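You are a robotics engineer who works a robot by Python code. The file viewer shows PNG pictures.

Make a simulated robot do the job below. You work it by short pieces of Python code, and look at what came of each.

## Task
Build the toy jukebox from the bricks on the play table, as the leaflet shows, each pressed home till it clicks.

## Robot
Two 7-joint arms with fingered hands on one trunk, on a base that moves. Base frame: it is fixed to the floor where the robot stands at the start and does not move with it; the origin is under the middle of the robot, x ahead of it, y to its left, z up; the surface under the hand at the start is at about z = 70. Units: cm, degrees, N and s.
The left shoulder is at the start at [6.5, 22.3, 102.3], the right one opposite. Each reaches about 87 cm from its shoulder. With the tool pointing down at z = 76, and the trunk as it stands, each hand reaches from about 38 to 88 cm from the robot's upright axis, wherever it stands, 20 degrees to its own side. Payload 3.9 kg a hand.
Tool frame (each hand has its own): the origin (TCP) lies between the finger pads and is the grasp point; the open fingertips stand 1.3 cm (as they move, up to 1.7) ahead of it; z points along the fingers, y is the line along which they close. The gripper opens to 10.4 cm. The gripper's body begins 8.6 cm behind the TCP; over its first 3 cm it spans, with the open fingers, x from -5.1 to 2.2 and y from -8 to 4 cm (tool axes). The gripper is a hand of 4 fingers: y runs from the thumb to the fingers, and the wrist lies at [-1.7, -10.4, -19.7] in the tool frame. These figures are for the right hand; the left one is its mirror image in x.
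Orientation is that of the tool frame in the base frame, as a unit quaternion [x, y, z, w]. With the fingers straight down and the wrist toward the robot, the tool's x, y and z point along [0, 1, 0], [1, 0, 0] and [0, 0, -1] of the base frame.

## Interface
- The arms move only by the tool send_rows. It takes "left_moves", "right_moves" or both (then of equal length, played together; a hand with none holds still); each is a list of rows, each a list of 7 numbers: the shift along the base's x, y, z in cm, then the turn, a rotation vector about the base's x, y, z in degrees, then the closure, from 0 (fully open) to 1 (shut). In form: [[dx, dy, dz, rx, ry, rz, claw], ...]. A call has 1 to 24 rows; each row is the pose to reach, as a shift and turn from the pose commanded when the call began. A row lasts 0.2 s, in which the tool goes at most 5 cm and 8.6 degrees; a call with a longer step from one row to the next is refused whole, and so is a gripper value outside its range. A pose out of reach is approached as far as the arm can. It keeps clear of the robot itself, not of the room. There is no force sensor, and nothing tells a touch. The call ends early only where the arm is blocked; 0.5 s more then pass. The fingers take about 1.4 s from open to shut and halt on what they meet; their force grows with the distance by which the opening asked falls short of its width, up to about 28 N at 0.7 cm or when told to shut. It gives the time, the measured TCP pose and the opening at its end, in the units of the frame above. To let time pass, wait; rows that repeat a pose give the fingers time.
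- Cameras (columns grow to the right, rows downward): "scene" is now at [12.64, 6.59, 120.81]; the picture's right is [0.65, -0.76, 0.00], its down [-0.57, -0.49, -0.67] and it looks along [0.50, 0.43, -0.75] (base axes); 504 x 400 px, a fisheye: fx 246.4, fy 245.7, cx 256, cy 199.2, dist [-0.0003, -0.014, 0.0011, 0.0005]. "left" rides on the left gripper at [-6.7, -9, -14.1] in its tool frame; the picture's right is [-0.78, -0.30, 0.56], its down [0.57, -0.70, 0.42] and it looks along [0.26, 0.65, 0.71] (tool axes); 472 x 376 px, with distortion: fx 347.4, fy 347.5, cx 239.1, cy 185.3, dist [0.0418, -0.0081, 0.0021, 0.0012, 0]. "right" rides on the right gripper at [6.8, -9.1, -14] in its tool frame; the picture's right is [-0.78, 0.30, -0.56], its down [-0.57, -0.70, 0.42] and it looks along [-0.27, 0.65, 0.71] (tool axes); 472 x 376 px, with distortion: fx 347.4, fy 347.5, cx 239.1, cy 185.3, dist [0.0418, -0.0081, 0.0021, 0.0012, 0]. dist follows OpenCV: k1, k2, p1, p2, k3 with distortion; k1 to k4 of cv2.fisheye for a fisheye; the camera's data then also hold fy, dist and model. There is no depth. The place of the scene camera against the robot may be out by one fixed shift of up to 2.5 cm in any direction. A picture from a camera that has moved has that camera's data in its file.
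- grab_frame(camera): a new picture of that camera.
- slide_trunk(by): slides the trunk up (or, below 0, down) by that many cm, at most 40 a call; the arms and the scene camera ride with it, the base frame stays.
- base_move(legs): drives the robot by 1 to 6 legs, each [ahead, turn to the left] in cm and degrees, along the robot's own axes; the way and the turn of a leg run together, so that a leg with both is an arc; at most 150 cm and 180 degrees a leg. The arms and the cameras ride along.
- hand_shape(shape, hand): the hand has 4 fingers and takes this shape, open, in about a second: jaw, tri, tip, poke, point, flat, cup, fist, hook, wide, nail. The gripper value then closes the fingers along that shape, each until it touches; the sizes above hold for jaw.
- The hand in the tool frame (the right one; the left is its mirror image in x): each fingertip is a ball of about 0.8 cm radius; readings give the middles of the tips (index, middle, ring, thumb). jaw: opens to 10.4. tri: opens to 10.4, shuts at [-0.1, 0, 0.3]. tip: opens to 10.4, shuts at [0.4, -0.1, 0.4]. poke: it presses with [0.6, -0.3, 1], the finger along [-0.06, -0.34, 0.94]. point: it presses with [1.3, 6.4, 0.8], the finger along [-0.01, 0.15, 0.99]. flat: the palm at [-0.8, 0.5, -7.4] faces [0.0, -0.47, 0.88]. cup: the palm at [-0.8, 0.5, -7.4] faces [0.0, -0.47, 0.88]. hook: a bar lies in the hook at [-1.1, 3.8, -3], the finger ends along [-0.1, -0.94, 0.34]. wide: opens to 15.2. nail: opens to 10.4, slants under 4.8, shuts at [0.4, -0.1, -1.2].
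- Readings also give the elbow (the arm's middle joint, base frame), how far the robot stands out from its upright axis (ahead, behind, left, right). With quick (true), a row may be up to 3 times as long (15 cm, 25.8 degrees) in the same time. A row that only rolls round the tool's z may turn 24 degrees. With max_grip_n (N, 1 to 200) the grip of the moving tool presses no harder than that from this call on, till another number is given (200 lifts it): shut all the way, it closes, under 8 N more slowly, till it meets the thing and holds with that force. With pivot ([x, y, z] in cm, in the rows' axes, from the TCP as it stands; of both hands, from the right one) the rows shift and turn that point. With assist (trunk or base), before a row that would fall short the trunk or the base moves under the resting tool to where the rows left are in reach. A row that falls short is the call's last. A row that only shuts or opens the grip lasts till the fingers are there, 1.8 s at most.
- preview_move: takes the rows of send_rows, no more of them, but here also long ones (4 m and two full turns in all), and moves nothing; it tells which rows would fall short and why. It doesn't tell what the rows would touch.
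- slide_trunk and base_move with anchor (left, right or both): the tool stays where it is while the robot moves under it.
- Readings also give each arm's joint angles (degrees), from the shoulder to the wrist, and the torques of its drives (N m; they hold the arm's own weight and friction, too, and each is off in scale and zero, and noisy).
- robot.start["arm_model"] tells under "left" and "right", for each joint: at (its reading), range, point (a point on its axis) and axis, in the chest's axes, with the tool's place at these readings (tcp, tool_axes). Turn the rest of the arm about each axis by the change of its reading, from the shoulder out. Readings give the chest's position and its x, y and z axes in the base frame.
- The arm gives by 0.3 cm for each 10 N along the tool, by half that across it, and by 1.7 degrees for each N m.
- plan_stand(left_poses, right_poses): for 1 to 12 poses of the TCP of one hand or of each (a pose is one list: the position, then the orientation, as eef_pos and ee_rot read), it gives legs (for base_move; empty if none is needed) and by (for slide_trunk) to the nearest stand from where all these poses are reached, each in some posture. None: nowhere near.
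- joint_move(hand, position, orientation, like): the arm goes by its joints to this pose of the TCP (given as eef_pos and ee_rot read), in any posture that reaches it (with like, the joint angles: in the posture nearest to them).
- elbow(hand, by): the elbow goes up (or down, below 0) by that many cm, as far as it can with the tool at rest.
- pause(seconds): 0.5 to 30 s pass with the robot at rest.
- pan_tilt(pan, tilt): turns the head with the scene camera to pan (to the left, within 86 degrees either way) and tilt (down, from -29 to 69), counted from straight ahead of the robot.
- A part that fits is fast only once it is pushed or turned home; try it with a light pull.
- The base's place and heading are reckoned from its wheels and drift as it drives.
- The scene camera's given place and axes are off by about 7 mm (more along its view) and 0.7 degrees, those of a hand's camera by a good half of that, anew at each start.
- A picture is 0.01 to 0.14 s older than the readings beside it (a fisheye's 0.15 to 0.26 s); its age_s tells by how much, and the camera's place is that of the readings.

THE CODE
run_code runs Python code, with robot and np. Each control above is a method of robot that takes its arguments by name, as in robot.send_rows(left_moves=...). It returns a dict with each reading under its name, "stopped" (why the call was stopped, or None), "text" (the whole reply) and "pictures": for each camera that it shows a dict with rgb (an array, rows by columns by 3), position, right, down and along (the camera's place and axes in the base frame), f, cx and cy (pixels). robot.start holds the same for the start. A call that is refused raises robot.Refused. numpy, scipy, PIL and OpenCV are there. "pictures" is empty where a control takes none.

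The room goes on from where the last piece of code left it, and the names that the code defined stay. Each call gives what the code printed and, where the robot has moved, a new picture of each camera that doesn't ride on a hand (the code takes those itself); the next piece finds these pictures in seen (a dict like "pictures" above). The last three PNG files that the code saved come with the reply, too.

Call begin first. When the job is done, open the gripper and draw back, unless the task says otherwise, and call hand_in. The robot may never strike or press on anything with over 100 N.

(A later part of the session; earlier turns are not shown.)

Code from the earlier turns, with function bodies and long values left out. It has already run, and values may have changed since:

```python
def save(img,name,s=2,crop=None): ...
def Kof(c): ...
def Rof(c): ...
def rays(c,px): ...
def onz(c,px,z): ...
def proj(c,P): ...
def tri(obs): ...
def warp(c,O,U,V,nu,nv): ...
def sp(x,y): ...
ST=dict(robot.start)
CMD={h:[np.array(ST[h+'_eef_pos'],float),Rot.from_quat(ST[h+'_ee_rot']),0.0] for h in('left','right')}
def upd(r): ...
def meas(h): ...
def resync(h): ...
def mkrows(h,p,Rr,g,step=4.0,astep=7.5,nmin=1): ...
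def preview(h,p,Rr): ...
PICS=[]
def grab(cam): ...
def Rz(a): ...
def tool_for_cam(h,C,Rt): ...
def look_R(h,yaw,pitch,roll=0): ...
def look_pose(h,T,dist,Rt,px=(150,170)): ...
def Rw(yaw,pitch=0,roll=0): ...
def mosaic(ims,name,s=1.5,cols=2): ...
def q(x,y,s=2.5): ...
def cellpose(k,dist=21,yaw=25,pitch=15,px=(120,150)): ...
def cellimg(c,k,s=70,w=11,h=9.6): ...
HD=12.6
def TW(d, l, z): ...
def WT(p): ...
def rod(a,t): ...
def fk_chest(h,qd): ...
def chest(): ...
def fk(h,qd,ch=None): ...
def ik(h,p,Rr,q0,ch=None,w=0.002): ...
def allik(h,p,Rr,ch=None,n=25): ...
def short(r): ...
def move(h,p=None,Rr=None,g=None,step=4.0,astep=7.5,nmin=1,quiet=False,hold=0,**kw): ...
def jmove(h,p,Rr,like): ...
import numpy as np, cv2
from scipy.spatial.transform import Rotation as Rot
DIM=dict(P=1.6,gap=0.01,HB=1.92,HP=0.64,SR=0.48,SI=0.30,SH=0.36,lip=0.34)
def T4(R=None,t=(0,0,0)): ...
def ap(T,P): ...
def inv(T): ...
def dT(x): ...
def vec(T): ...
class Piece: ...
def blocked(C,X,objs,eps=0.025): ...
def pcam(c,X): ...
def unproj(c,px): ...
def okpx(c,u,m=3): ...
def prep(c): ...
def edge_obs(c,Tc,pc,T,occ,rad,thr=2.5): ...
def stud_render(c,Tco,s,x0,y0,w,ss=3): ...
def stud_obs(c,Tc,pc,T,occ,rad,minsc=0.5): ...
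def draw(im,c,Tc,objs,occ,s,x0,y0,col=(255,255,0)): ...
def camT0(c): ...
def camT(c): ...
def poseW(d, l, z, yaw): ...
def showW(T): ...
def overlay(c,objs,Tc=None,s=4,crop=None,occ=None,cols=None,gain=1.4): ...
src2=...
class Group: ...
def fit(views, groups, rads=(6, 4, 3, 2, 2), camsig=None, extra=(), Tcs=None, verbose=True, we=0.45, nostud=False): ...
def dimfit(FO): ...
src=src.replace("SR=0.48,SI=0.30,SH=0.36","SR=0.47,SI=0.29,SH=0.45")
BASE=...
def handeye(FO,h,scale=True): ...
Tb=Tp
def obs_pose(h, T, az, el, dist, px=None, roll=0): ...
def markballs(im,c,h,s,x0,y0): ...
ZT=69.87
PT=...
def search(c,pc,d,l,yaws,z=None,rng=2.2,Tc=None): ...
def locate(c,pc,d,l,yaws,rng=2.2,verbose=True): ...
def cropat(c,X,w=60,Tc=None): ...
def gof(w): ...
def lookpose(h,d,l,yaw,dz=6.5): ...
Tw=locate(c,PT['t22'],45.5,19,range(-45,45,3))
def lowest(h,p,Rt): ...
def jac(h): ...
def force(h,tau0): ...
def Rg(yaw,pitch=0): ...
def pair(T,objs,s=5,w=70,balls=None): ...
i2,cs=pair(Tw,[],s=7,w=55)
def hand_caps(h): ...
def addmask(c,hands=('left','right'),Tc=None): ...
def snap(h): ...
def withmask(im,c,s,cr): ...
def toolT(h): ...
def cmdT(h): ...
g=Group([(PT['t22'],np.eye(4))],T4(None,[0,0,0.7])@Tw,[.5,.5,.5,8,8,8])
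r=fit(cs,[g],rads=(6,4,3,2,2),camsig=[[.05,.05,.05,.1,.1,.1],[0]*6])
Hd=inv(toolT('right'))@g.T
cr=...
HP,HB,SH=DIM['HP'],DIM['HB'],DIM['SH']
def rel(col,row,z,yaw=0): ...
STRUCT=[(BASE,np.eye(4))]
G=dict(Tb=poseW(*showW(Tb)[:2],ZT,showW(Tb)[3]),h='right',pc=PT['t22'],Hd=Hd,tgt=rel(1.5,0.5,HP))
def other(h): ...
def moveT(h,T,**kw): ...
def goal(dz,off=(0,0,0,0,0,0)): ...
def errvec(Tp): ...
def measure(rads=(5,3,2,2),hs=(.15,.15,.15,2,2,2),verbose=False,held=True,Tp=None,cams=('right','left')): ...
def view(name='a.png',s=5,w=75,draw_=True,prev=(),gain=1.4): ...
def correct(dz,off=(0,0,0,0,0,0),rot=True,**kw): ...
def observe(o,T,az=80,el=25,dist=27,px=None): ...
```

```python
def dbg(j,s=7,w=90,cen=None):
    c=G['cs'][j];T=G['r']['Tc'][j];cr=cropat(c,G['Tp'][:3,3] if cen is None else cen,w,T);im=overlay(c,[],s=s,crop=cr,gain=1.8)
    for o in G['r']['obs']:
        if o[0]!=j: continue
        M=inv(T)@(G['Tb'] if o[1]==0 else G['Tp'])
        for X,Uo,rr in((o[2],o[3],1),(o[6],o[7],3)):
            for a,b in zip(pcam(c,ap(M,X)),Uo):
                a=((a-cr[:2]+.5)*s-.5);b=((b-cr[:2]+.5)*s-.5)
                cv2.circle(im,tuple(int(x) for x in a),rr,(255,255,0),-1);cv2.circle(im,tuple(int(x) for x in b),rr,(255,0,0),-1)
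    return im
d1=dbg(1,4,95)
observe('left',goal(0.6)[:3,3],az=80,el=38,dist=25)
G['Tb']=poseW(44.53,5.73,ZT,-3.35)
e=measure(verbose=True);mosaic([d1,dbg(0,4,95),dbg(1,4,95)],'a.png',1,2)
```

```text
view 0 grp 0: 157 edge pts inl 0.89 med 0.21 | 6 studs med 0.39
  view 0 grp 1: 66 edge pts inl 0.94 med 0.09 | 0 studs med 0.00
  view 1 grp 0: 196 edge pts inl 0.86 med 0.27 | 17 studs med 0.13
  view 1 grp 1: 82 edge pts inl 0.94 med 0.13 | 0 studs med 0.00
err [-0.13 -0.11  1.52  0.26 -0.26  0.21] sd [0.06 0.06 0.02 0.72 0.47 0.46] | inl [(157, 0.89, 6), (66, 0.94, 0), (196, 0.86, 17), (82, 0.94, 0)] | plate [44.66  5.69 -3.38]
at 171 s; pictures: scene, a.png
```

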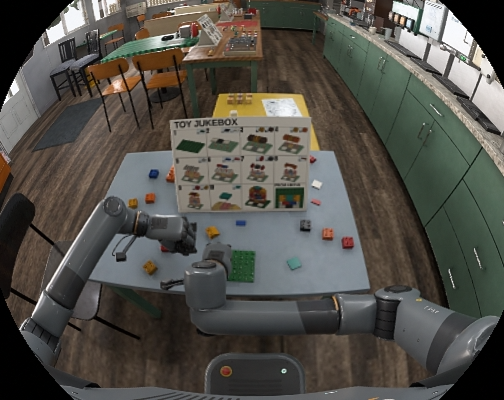

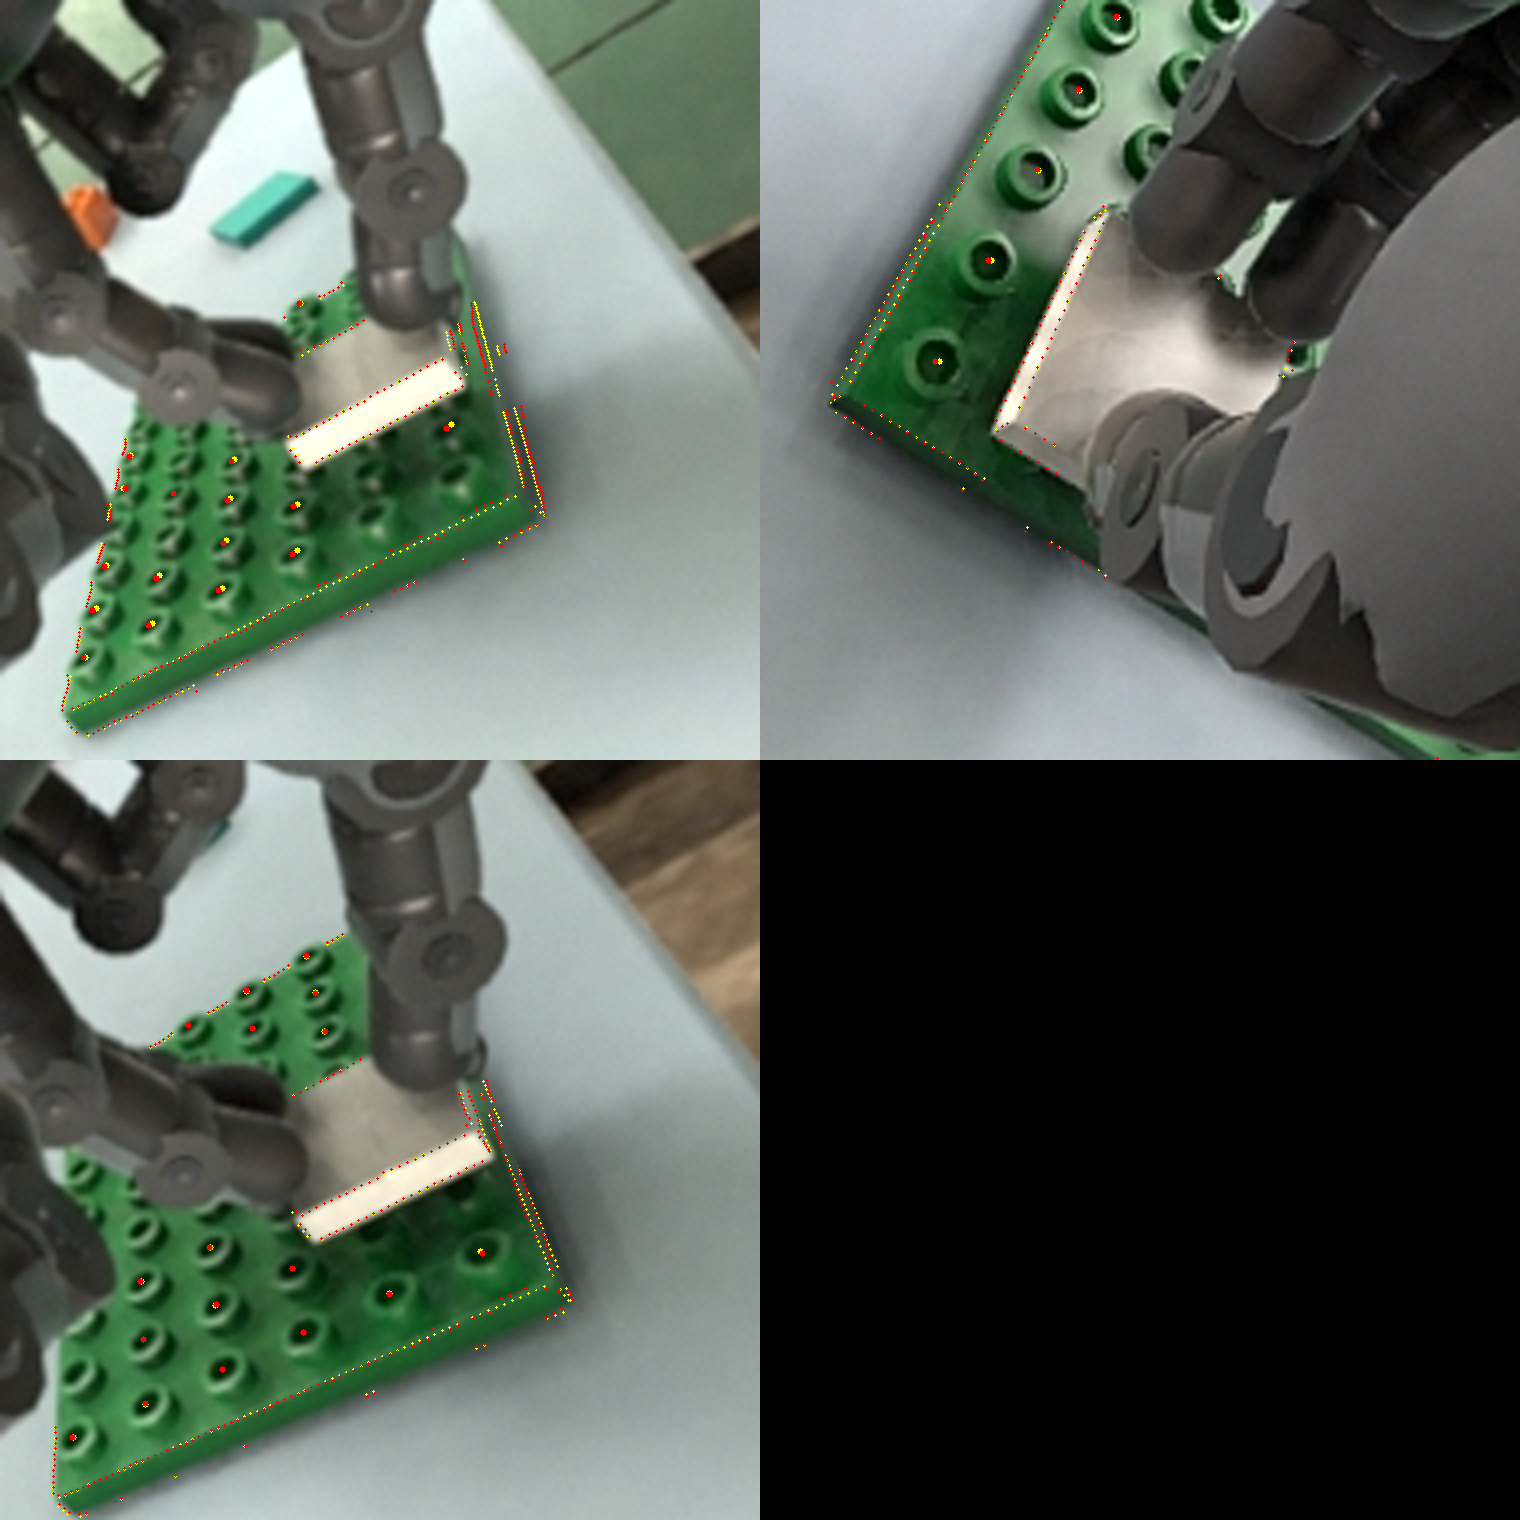

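```python
src2=src2.replace("EW.append(w)","EW.append(w*(0.3 if pc.nx==8 else 1))");exec(src2)
e=measure()
correct(0.7);e=measure()
correct(0.6);e=measure()
view()
```

```text
err [-0.09 -0.09  1.49  0.17 -0.35  0.24] sd [0.06 0.06 0.03 0.72 0.46 0.47] | inl [(163, 0.67, 6), (66, 0.95, 0), (190, 0.85, 17), (82, 0.94, 0)] | plate [44.62  5.71 -3.44]
err [-0.02  0.05  0.7   0.05  0.17 -0.09] sd [0.06 0.06 0.03 0.66 0.47 0.42] | inl [(192, 0.65, 6), (74, 0.99, 0), (192, 0.88, 19), (79, 0.94, 0)] | plate [44.62  5.65 -3.4 ]
err [ 0.04 -0.08  0.57 -0.27  0.27 -0.03] sd [0.06 0.07 0.03 0.73 0.48 0.45] | inl [(161, 0.62, 6), (69, 0.99, 0), (172, 0.8, 19), (79, 0.94, 0)] | plate [44.56  5.69 -3.48]
at 173 s; pictures: scene, a.png
```

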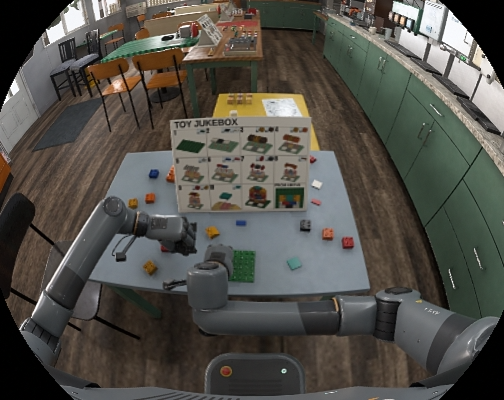

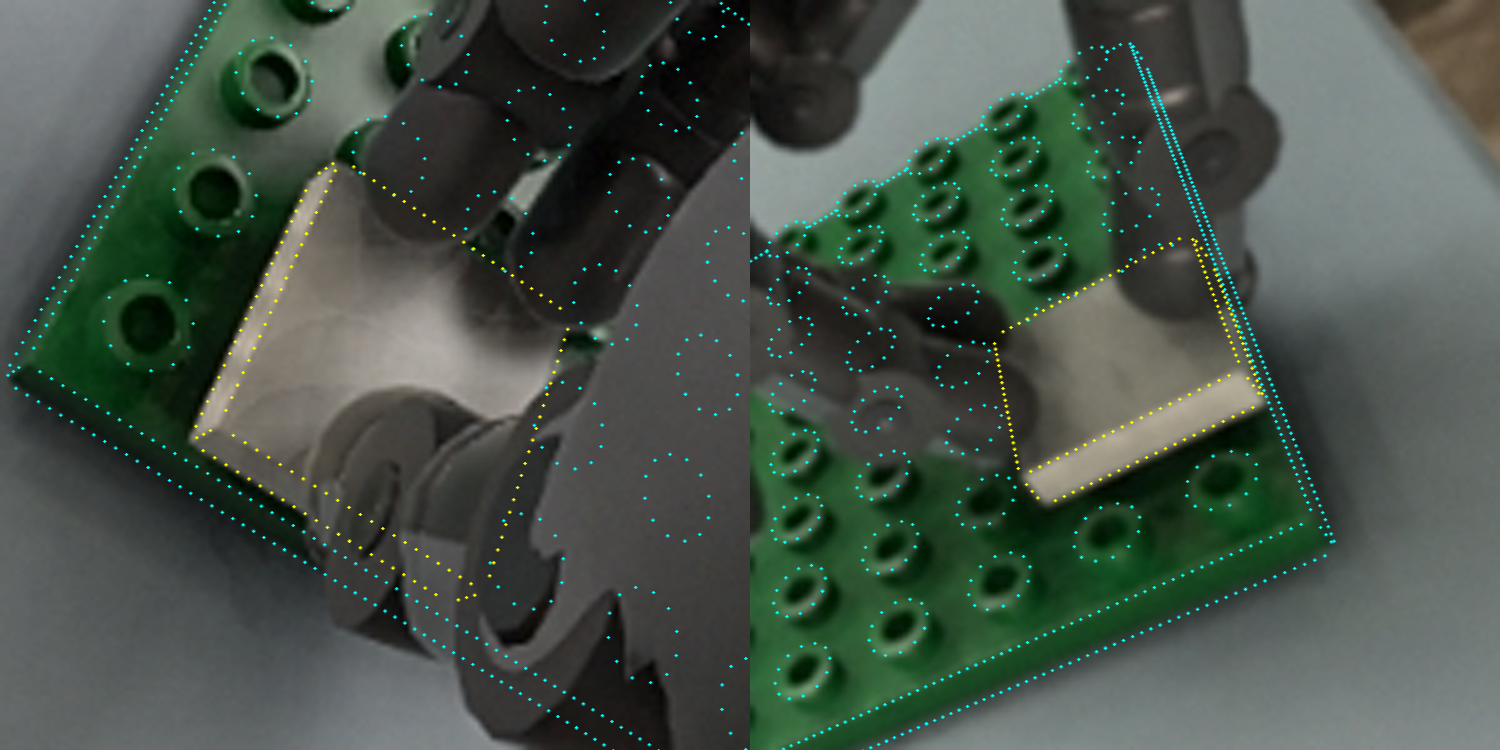

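```python
def nudge(dx=0,dy=0,dz=0,dyaw=0,**kw):
    h=G['h'];c=G['Tp'][:3,3];D=T4(None,c+G['Tb'][:3,:3]@np.array([dx,dy,dz]))@T4(Rz(dyaw))@T4(None,-c)
    return moveT(h,D@cmdT(h),step=kw.pop('step',0.5),hold=kw.pop('hold',1),quiet=True,**kw)
def tau(h,n=3):
    t=[]
    for i in range(n): upd(robot.pause(seconds=0.5));t.append(ST[h+'_joint torques'])
    return np.mean(t,0)
nudge(-0.02,0.05,-0.03);e=measure();tau0=tau('right')
for i in range(4):
    nudge(dz=-0.12);print('F',force('right',tau0),'dzTCP',(meas('right')[0]-CMD['right'][0]),ST['right_opening']);e=measure()
view()
```

```text
err [ 0.03  0.04  0.57 -0.29  0.25  0.07] sd [0.06 0.07 0.03 0.7  0.48 0.44] | inl [(157, 0.63, 6), (68, 0.97, 0), (191, 0.82, 19), (80, 0.93, 0)] | plate [44.58  5.66 -3.5 ]
F [-0.38  0.27  0.07] dzTCP [ 0.18 -0.05 -0.04] 1.99
err [0.01 0.06 0.45 0.01 0.52 0.16] sd [0.06 0.07 0.03 0.68 0.48 0.42] | inl [(187, 0.68, 6), (77, 0.92, 0), (185, 0.81, 19), (79, 0.95, 0)] | plate [44.6   5.66 -3.45]
F [ 0.06  0.25 -1.19] dzTCP [ 0.   -0.01  0.01] 2.0
err [-0.24 -0.37  0.58 -0.1   1.25  0.01] sd [0.06 0.07 0.03 0.85 0.53 0.64] | inl [(154, 0.64, 6), (36, 0.89, 0), (160, 0.79, 19), (74, 0.95, 0)] | plate [44.63  5.62 -3.5 ]
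F [-0.79  1.18 -4.49] dzTCP [-0.04 -0.02  0.1 ] 2.04
err [ 0.01 -0.32  0.39 -0.79  1.04 -0.3 ] sd [0.06 0.07 0.03 0.82 0.48 0.58] | inl [(147, 0.69, 6), (57, 0.91, 0), (162, 0.8, 18), (69, 0.94, 0)] | plate [44.64  5.74 -3.43]
F [-0.2   1.74 -6.11] dzTCP [0.06 0.11 0.16] 2.05
err [ 0.04 -0.   -0.14 -0.1  -2.95  0.01] sd [0.06 0.07 0.04 1.12 1.06 0.69] | inl [(160, 0.55, 6), (44, 0.75, 0), (173, 0.83, 18), (55, 0.71, 0)] | plate [44.58  5.73 -3.59]
at 177 s; pictures: scene, a.png
```

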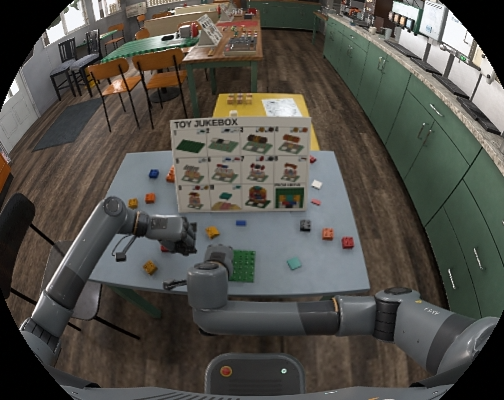

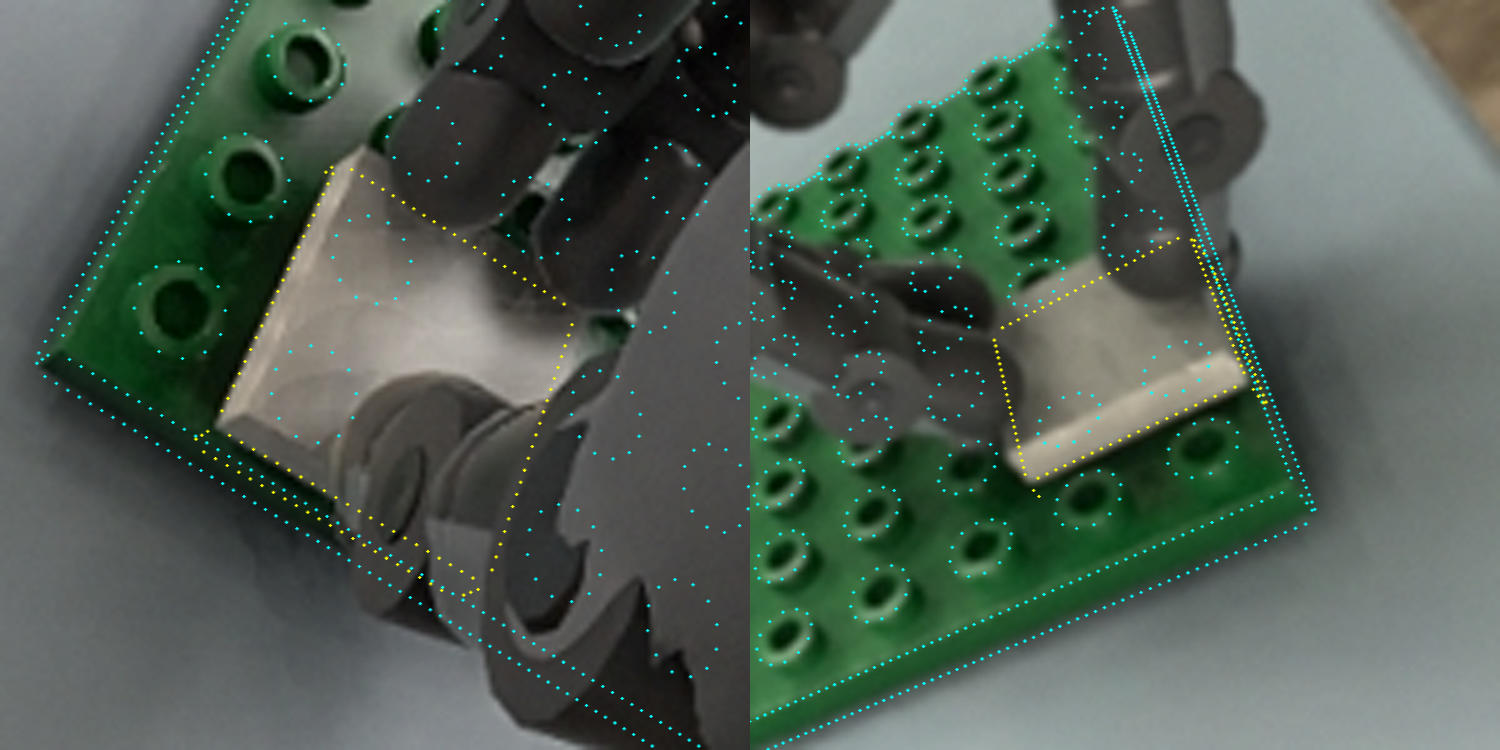

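```python
def refit(cs,Tp,hs=(.15,.15,.15,2,2,2),rads=(3,2,2),verbose=False):
    gs=Group(STRUCT,G['Tb'],[.5,.5,0,0,0,2]);gp=Group([(G['pc'],np.eye(4))],Tp,hs)
    r=fit(cs,[gs,gp],rads=rads,camsig=[.08,.08,.08,.2,.2,.2],verbose=verbose)
    G['Tb']=gs.T;G['Tp']=gp.T;G['cs']=cs;G['r']=r;e=errvec(gp.T);print('err',e,[(i[2],round(i[3],2),i[5]) for i in r['info']]);return e
ims=[]
for k in(8,6,4,2):
    cs=PICS[-k:len(PICS)-k+2];refit(cs,goal(0.4));ims+=view(None,s=4,w=50)
mosaic(ims,'a.png',1,4)
```

```text
err [-0.03 -0.02  0.48 -0.16  0.66 -0.1 ] [(151, 0.8, 3), (76, 0.95, 0), (182, 0.8, 19), (82, 0.73, 0)]
err [-0.21 -0.03  0.56  0.71  1.11  0.7 ] [(163, 0.55, 6), (43, 0.81, 0), (180, 0.79, 19), (81, 0.83, 0)]
err [ 0.04  0.02  0.36 -0.27  0.87  0.21] [(157, 0.59, 6), (70, 0.94, 0), (180, 0.82, 18), (80, 0.91, 0)]
err [ 0.03  0.01  0.35 -0.18  0.82  0.32] [(157, 0.66, 6), (68, 0.94, 0), (174, 0.83, 18), (68, 0.94, 0)]
at 177 s; pictures: a.png
```

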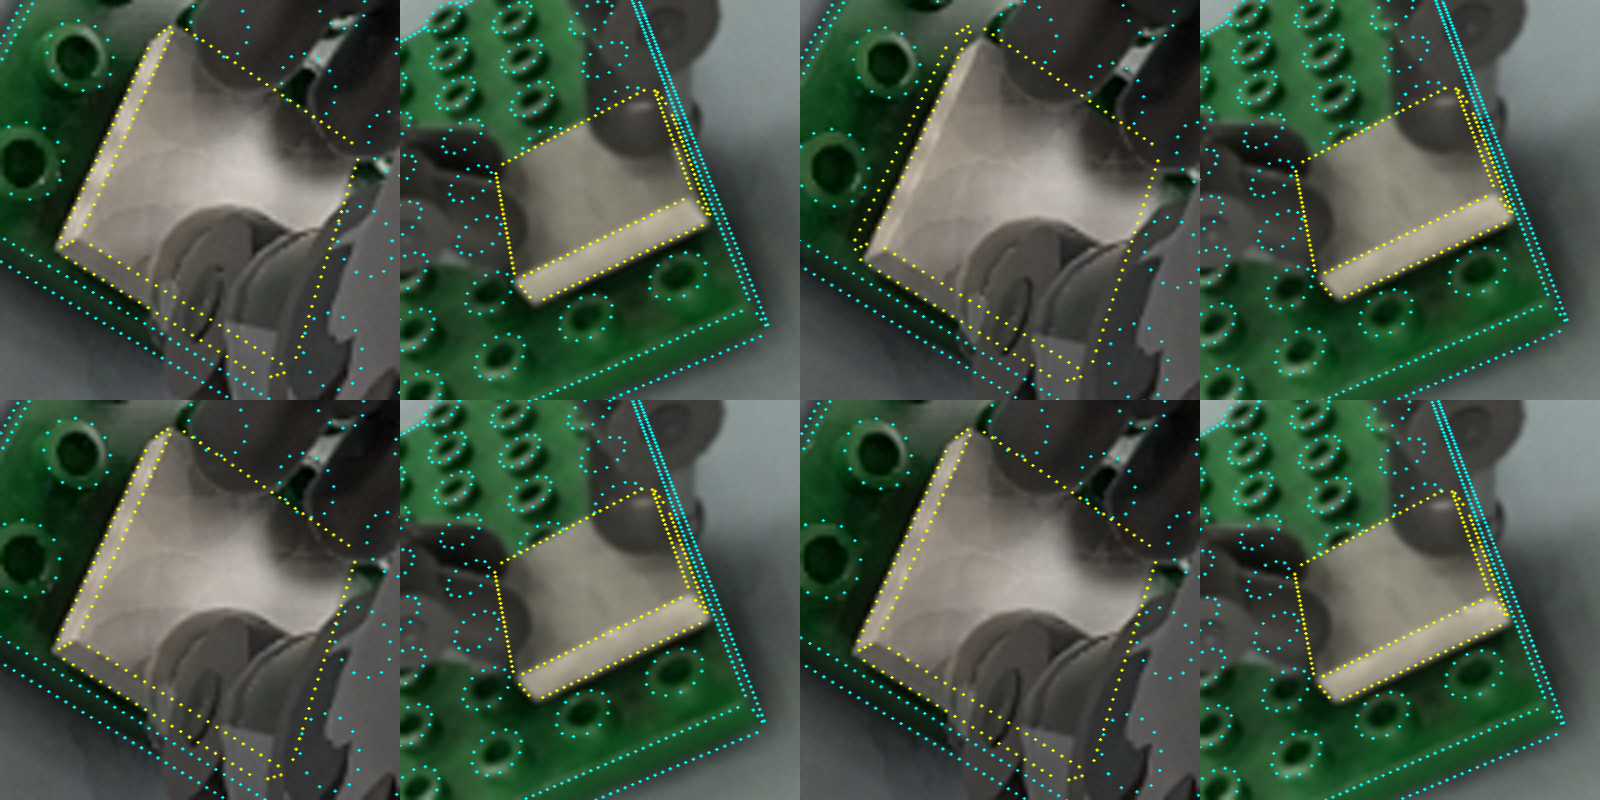

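```python
def measure(rads=(2.5,2,1.5),hs=(.15,.15,.15,2,2,2),verbose=False,held=True,Tp=None,cams=('right','left'),srads=(5,3),cs=None,pr=True):
    h=G['h'];cs=cs or [snap(k) for k in cams];csig=[.08,.08,.08,.2,.2,.2]
    T0=toolT(h)@G['Hd'] if Tp is None else Tp
    gs=Group(STRUCT,G['Tb'],[.5,.5,0,0,0,2])
    r=fit(cs,[gs],rads=srads,camsig=csig,extra=[(G['pc'],T0)],verbose=False)
    if Tp is None:
        j=cams.index(h);T0=r['Tc'][j]@inv(camT(cs[j]))@T0
    else: T0=gs.T@inv(G['Tb'])@T0
    gp=Group([(G['pc'],np.eye(4))],T0,hs)
    r=fit(cs,[gs,gp],rads=rads,camsig=csig,verbose=verbose,xc0=r['x'][6:])
    G['Tb']=gs.T;G['Tp']=gp.T;G['cs']=cs;G['r']=r
    if held:
        j=cams.index(h);G['Hd']=inv(toolT(h))@camT(cs[j])@inv(r['Tc'][j])@gp.T
    e=errvec(gp.T)
    if pr: print('err',e,'| inl',[(i[2],round(i[3],2),i[5]) for i in r['info']],'| plate',showW(gs.T)[[0,1,3]])
    return e
src2=src2.replace("we=0.45,nostud=False)","we=0.45,nostud=False,xc0=None)").replace("    def unpack(x)","    if xc0 is not None: x[6*ng:]=xc0\n    def unpack(x)");exec(src2)
e=measure(Tp=goal(0.35))
for i in range(5):
    nudge(dz=-0.15);F=force('right',tau0);print('F',F,'TCP z',meas('right')[0][2],'cmd',CMD['right'][0][2].round(2),ST['right_opening']);e=measure()
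    if e[2]<0.1 or F[2]<-30: break
view()
```

```text
err [ 0.03  0.01  0.35 -0.15  0.84  0.32] | inl [(151, 0.7, 6), (67, 0.96, 0), (150, 0.93, 18), (68, 0.97, 0)] | plate [44.63  5.7  -3.54]
F [-1.1   0.62 -8.07] TCP z 72.55 cmd 72.25 2.08
err [ 0.03  0.01  0.34 -0.02  1.07  0.4 ] | inl [(156, 0.67, 6), (62, 0.98, 0), (155, 0.95, 17), (69, 0.96, 0)] | plate [44.61  5.68 -3.57]
F [  0.32   2.27 -10.4 ] TCP z 72.52 cmd 72.1 2.08
err [0.03 0.02 0.33 0.17 0.83 0.47] | inl [(148, 0.7, 6), (61, 0.98, 0), (157, 0.94, 18), (69, 0.94, 0)] | plate [44.62  5.68 -3.58]
F [  0.91   2.4  -10.39] TCP z 72.35 cmd 71.95 2.09
err [0.02 0.02 0.23 0.47 0.66 0.49] | inl [(154, 0.64, 6), (66, 0.94, 0), (153, 0.91, 18), (63, 0.97, 0)] | plate [44.64  5.7  -3.56]
F [  1.91   3.52 -12.6 ] TCP z 72.31 cmd 71.8 2.09
err [ 0.01 -0.    0.09  0.66  0.67  0.45] | inl [(157, 0.64, 6), (69, 0.72, 0), (153, 0.97, 18), (61, 0.9, 0)] | plate [44.59  5.68 -3.55]
at 179 s; pictures: scene, a.png
```

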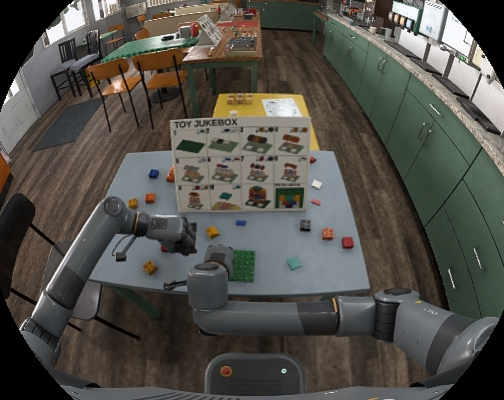

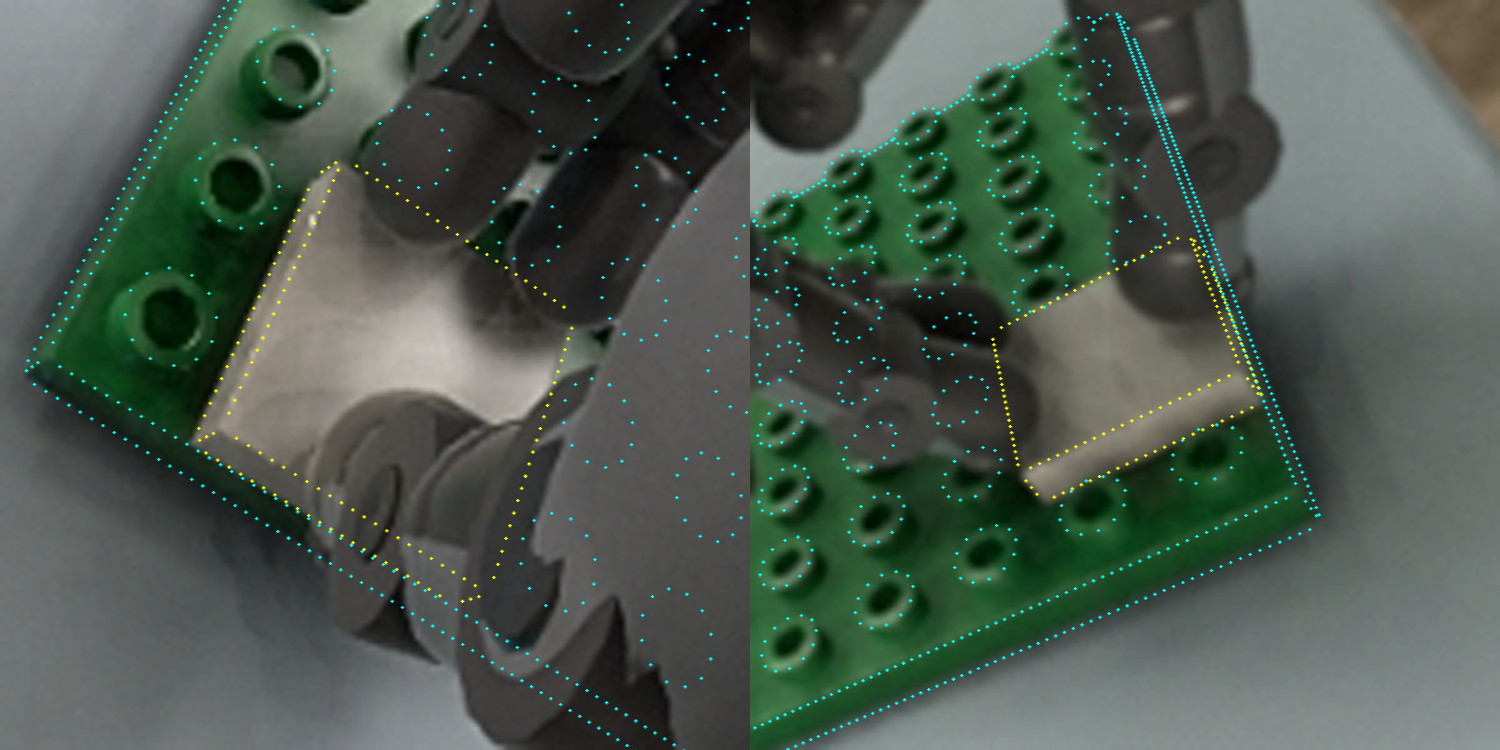

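```python
for i in range(5):
    nudge(dz=-0.15);F=force('right',tau0);print('F',F,'TCP z',meas('right')[0][2],'cmd',CMD['right'][0][2].round(2),ST['right_opening']);e=measure()
    if F[2]<-24: break
view()
```

```text
F [  1.38   1.58 -12.96] TCP z 72.3 cmd 71.65 2.09
err [ 0.02 -0.01  0.06  0.21  1.32  0.38] | inl [(151, 0.61, 6), (67, 0.79, 0), (155, 0.93, 17), (61, 0.92, 0)] | plate [44.62  5.67 -3.55]
F [ -0.23   3.15 -15.54] TCP z 72.29 cmd 71.5 2.09
err [0.02 0.01 0.04 0.13 1.56 0.37] | inl [(155, 0.59, 6), (71, 0.79, 0), (159, 0.77, 17), (74, 0.91, 0)] | plate [44.65  5.71 -3.49]
F [  0.47   2.42 -18.14] TCP z 72.28 cmd 71.35 2.09
err [ 0.03  0.02  0.03 -0.06  1.64  0.44] | inl [(155, 0.54, 6), (71, 0.79, 0), (162, 0.84, 18), (74, 0.89, 0)] | plate [44.64  5.73 -3.54]
F [ -0.42   4.2  -19.25] TCP z 72.28 cmd 71.2 2.12
err [0.02 0.01 0.04 0.07 1.5  0.43] | inl [(156, 0.61, 6), (72, 0.76, 0), (150, 0.89, 18), (72, 0.92, 0)] | plate [44.67  5.71 -3.49]
F [  1.73   5.9  -24.53] TCP z 72.27 cmd 71.05 2.14
err [ 0.06  0.03 -0.07 -0.73 -1.52  0.31] | inl [(154, 0.69, 6), (48, 0.9, 0), (160, 0.82, 19), (49, 0.8, 0)] | plate [44.68  5.71 -3.42]
at 181 s; pictures: scene, a.png
```

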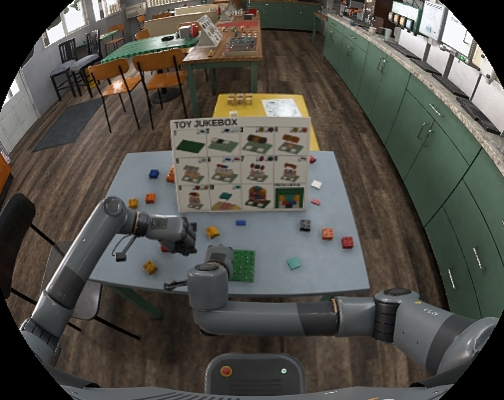

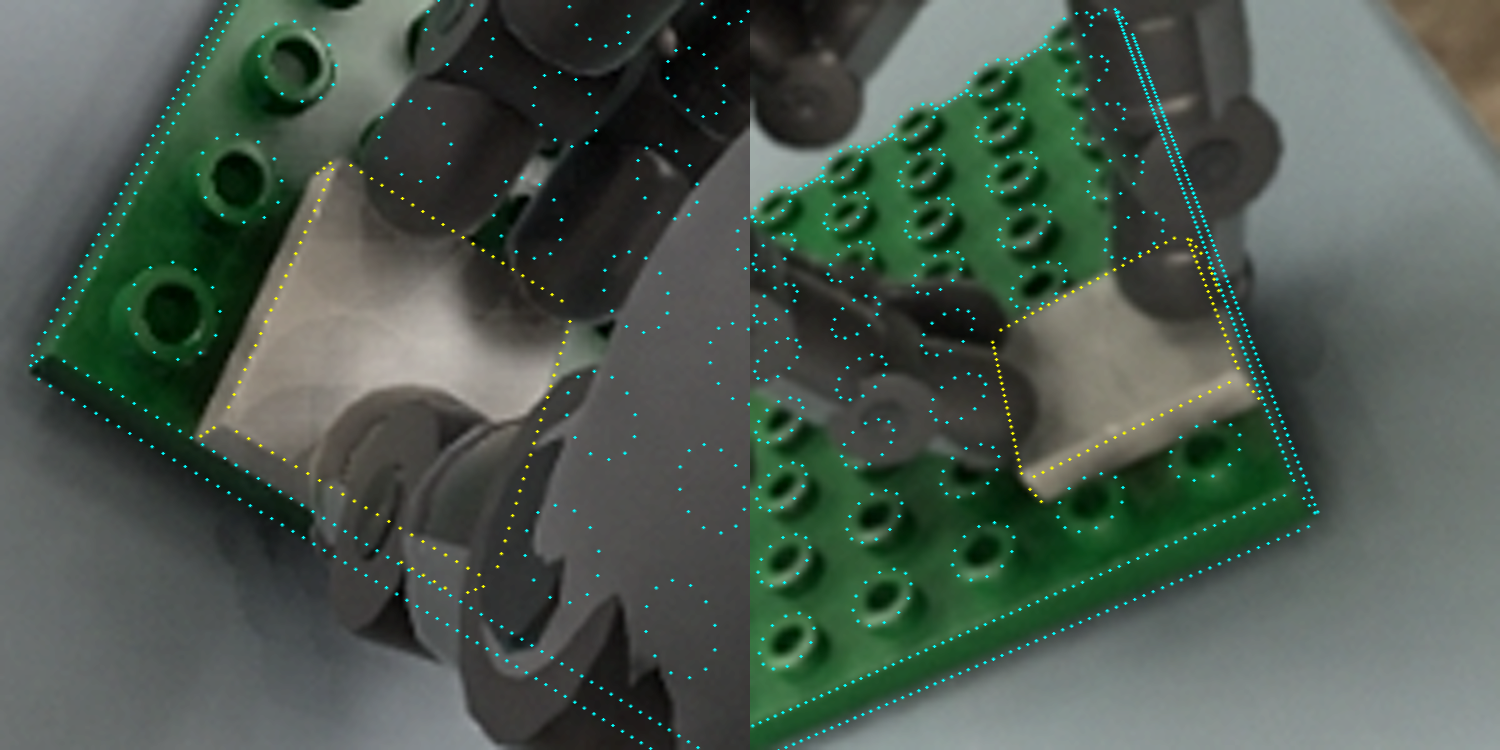

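```python
src=src.replace("vis&=~blocked(C,X,occ)\n","vis&=~blocked(C,X+0.1*v,occ)\n");exec(src)
def release(wd,up=3.5):
    h=G['h'];p=CMD[h][0].copy();p[2]=meas(h)[0][2]+0.03
    move(h,p,step=0.4,quiet=True);move(h,g=gof(wd),hold=1,quiet=True);move(h,CMD[h][0]+[0,0,up],step=1.0,quiet=True)
release(4.4)
move('right',CMD['right'][0]+G['Tb'][:3,:3]@[3.5,-1,1.5],g=gof(6),quiet=True,hold=1)
e=measure(Tp=goal(0.05),held=False);view(draw_=False,w=60,s=6)
```

```text
err [ 0.03 -0.01  0.01 -0.88  0.11  0.08] | inl [(138, 0.91, 35), (114, 0.83, 0), (198, 0.92, 39), (109, 0.88, 0)] | plate [44.49  5.6  -3.97]
at 186 s; pictures: scene, a.png
```

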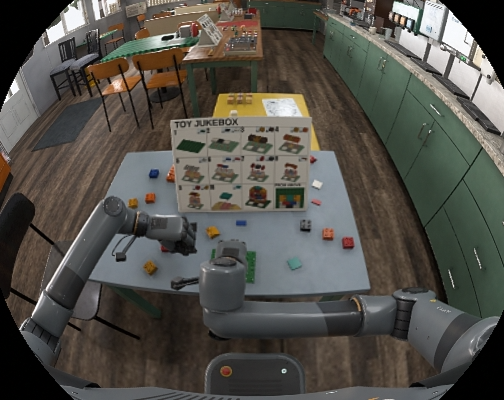

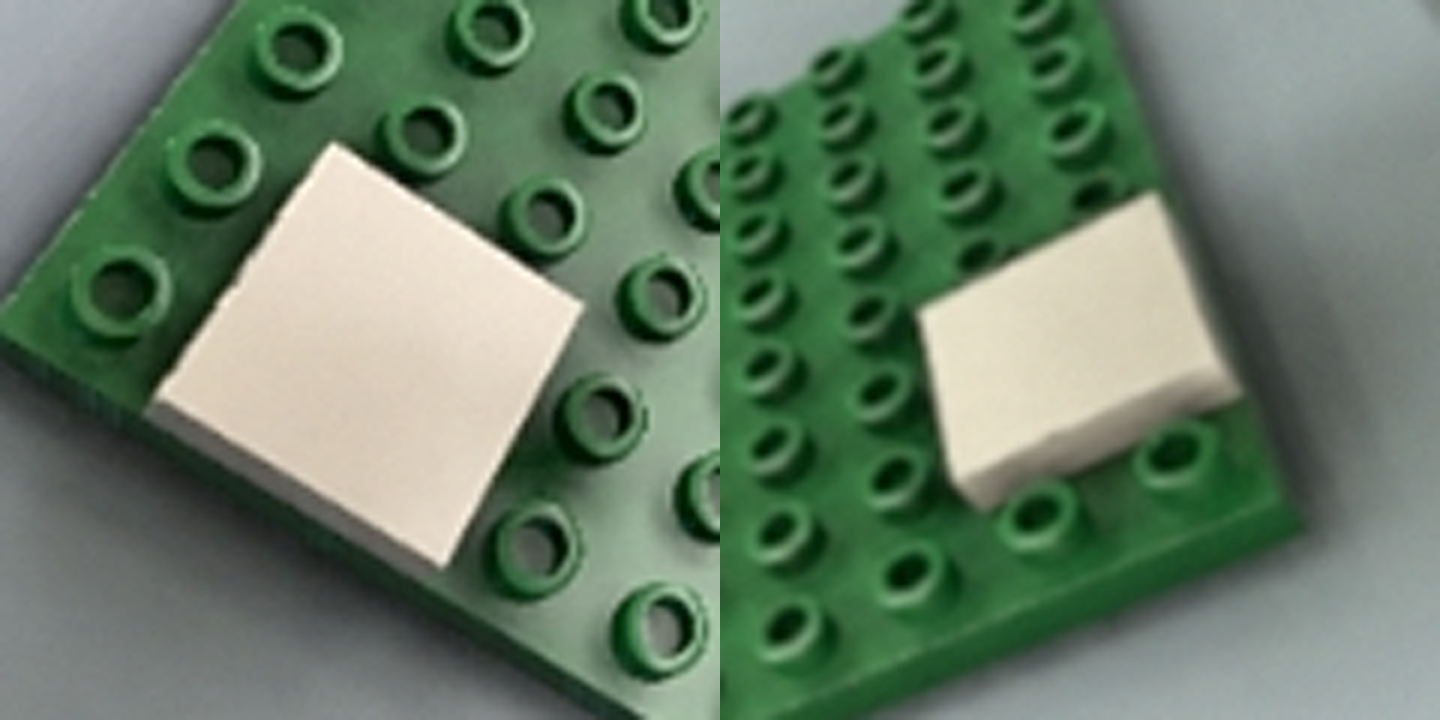

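```python
STRUCT.append((PT['t22'],G['tgt']))
def sx(h): return 1 if h=='right' else -1
def shape(h,s,g=None):
    if ST[h+'_shape']!=s: upd(robot.hand_shape(shape=s,hand=h));CMD[h][2]=0.0
    if g is not None and abs(g-CMD[h][2])>1e-3: move(h,g=g,quiet=True,hold=1,max_grip_n=200)
def up(h,z):
    p=CMD[h][0].copy()
    if p[2]<z: p[2]=z;return move(h,p,quiet=True,step=3)
    return True
def park(h,z=90):
    up(h,ZT+14);return move(h,TW(45,-sx(h)*33+5,z),Rw(HD+sx(h)*10),quiet=True)
def travel(h,p,Rt,zs=None,g=None):
    zs=max(zs or ZT+9,p[2]);assert up(h,min(zs,max(ZT+9,STOP()+6)))
    assert move(h,[p[0],p[1],max(zs,STOP()+6)],Rt,g=g,quiet=True,step=3.5)
    assert move(h,p,Rt,quiet=True,step=2.5,hold=1)
def STOP(): return ZT+max(T[2,3]+pc.h+SH for pc,T in STRUCT)
def find(h,kind,d,l,yaws=range(-45,45,3),lookyaw=0,wd=5.5,rng=2.2,dz=6.5,show=True):
    shape(h,'tri');p,Rt=lookpose(h,d,l,lookyaw,dz);travel(h,p,Rt,g=gof(wd))
    c=snap(h);T=locate(c,PT[kind],d,l,yaws,rng=rng)
    if show: save(overlay(c,[(PT[kind],T)],s=3,crop=cropat(c,T[:3,3],120)),'f.png',1)
    return T
park('right');up('left',ZT+14);move('left',TW(48,25,84),Rw(HD),quiet=True)
Tk=find('left','t22',57,19)
```

```text
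view 0 grp 0: 91 edge pts inl 1.00 med 0.16 | 0 studs med 0.00
  located [57.28 18.98 69.87  5.84] score 3.48
at 196 s; pictures: scene, f.png
```

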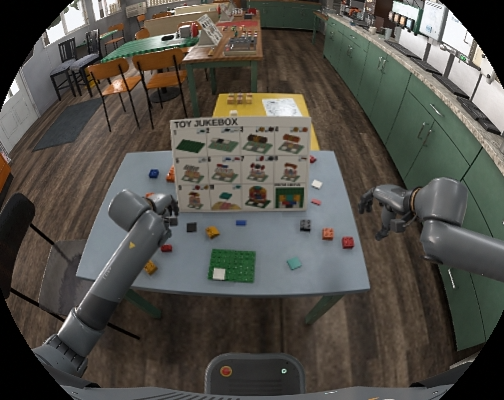

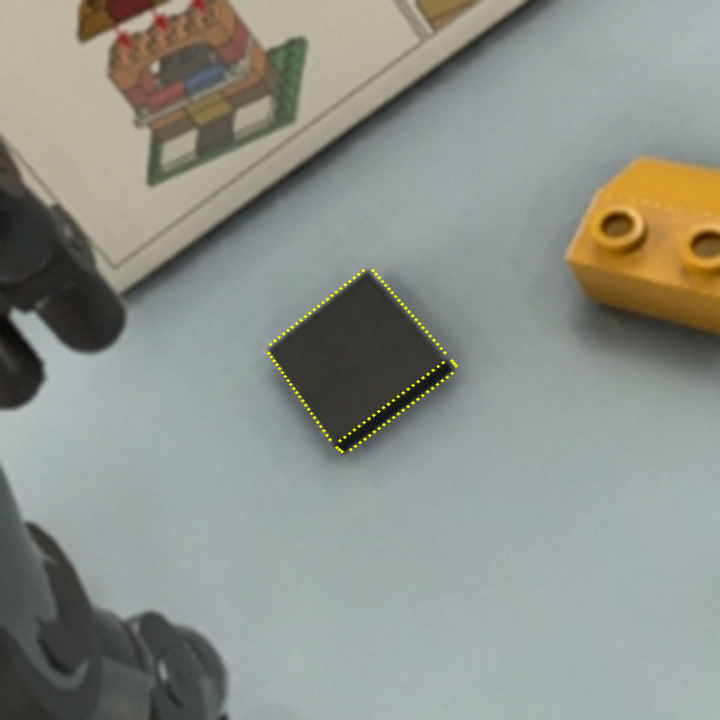

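```python
def touch(h,zs,thr=3.0):
    t0=tau(h,2)
    for z in zs:
        p=CMD[h][0].copy();p[2]=z;move(h,p,quiet=True,hold=1);F=force(h,t0);print('  cmd %.2f meas %.2f Fz %.1f'%(z-ZT,meas(h)[0][2]-ZT,F[2]))
        if F[2]<-thr: break
h='left';w=showW(Tk);Rt=Rg(w[3],1.5)
move(h,TW(w[0],w[1],ZT+5),Rt,g=gof(4.5),quiet=True);move(h,TW(w[0],w[1],ZT+1.9),step=1.2,hold=1)
touch(h,ZT+np.arange(1.7,1.0,-0.1))
```

```text
left at [57.16 19.05 71.91] err [-0.13  0.04  0.14] rot err [-0.01  0.1  -0.3 ] open 4.5 q [  7.  22. -29.  95.  -2. -61.  44.] t 197.9
  cmd 1.70 meas 1.96 Fz -0.1
  cmd 1.60 meas 1.96 Fz 0.2
  cmd 1.50 meas 1.64 Fz -0.0
  cmd 1.40 meas 1.52 Fz -0.1
  cmd 1.30 meas 1.47 Fz -0.8
  cmd 1.20 meas 1.47 Fz -1.4
  cmd 1.10 meas 1.53 Fz -4.5
at 202 s; pictures: scene
```

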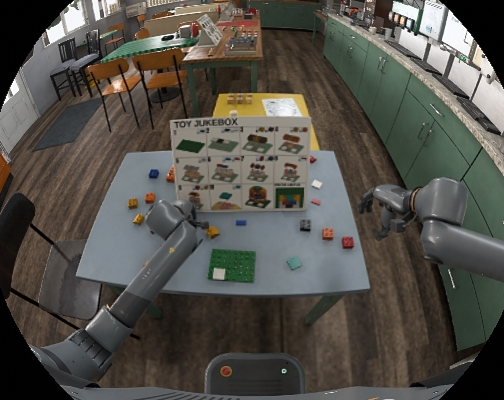

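```python
CMD['left'][0]=CMD['left'][0]+[-0.15,0.03,0.17]
def grasp(h,kind,T,zg=1.55,wd=4.5,grip=8,pitch=1.5,yawoff=0,off=(0,0),lift=1.2,above=True):
    w=showW(T);Rt=Rg(w[3]+yawoff,pitch);c=T[:3,3]+Rt.apply([off[0],off[1],0])*[1,1,0];c[2]=ZT
    if above:
        assert move(h,c+[0,0,max(5,zg+3.2)],Rt,g=gof(wd),quiet=True,step=2.5,max_grip_n=200)
        assert move(h,c+[0,0,zg+0.5],step=1.2,quiet=True)
    move(h,c+[0,0,zg],Rt,step=0.4,hold=1,quiet=True)
    G['Hd']=inv(toolT(h))@T;G['h']=h;G['pc']=PT[kind]
    move(h,g=1,hold=2,max_grip_n=grip,quiet=True);print('closed',ST[h+'_opening'],ST[h+'_fingertips'])
    move(h,CMD[h][0]+[0,0,lift],step=0.4,hold=1,quiet=True);print('lifted',ST[h+'_opening'],ST[h+'_fingertips'])
def inhand(sags=(0,0.2,0.4,0.6),cams=None,hs=(.2,.2,.1,3,3,3),show=True,extra=()):
    h=G['h'];cams=cams or (h,);cs=[snap(k) for k in cams];best=[]
    for s in sags:
        g=Group([(G['pc'],np.eye(4))],T4(None,[0,0,-s])@toolT(h)@G['Hd'],hs)
        r=fit(cs,[g],rads=(4,3,2,1.5),camsig=[[0]*6 if k==h else [.08,.08,.08,.2,.2,.2] for k in cams],verbose=False,extra=extra)
        sc=sum(i[2]*i[3]+8*i[5] for i in r['info']);best.append((sc,s,g.T,r));print('  sag',s,round(sc),(inv(toolT(h))@g.T)[:3,3],showW(g.T)[3:])
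    sc,s,T,r=max(best,key=lambda x:x[0]);G['Hd']=inv(toolT(h))@T
    if show: mosaic([overlay(c,[(G['pc'],T)],Tc=Tc,s=5,crop=cropat(c,T[:3,3],65)) for c,Tc in zip(cs,r['Tc'])],'h.png',1,len(cs))
grasp('left','t22',Tk,above=False)
inhand()
```

```text
closed 1.99 [[-0.76, 1.45, 0.31], [1.06, 1.7, 0.44], [3.02, -0.71, -5.93], [-0.05, -1.66, 0.2]]
lifted 2.13 [[-0.76, 1.45, 0.31], [1.07, 1.73, 0.26], [3.0, -0.54, -6.36], [0.0, -1.65, 0.2]]
  sag 0 55 [-0.06 -0.22  1.69] [ 5.97 -0.4   0.14]
  sag 0.2 59 [-0.   -0.1   1.89] [ 5.68  0.26 -0.29]
  sag 0.4 60 [ 0.05 -0.    2.05] [ 5.53  0.94 -0.35]
  sag 0.6 48 [ 0.12 -0.21  2.26] [ 5.7   0.41 -0.53]
at 206 s; pictures: scene, h.png
```

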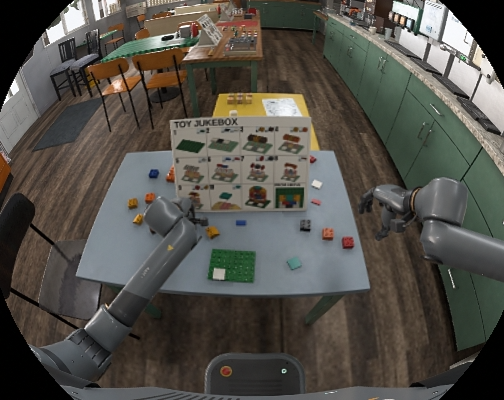

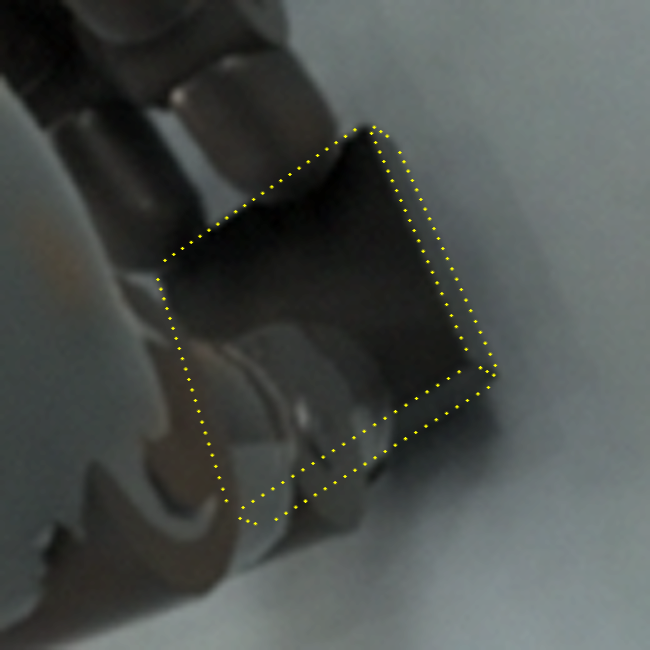

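```python
def carry(T,step=1.2,astep=3): h=G['h'];assert moveT(h,T@inv(G['Hd']),step=step,astep=astep,quiet=True,hold=1)
def obs_ready(o,T,**kw):
    shape(o,'fist',1);az=kw.get('az',80);el=kw.get('el',38);dist=kw.get('dist',25)
    p,Ro,x=obs_pose(o,T,az if o=='left' else -az,el,dist,px=kw.get('px') or ((350,200) if o=='left' else (128,200)))
    q_=p+Rz(HD).apply([-3,-sx(o)*5,5]);assert move(o,q_,Ro,quiet=True)
    return observe(o,T,az,el,dist,kw.get('px'))
yb=showW(G['Tb'])[3]
move('left',CMD['left'][0]+[0,0,2.2],step=0.5,quiet=True)
carry(poseW(48,18,ZT+3,yb));carry(poseW(43,-5,ZT+3,yb));print(ST['left_opening'])
obs_ready('right',TW(43,-5,ZT+3),el=25)
inhand(sags=(-0.15,0,0.15),cams=('left','right'))
```

```text
2.13
  sag -0.15 100 [-0.12 -0.25  1.95] [-3.57 -1.69  0.52]
  sag 0 95 [-0.1  -0.19  2.05] [-3.82 -0.9  -0.37]
  sag 0.15 99 [-0.07 -0.13  2.16] [-4.05  0.17 -0.73]
at 221 s; pictures: scene, h.png
```

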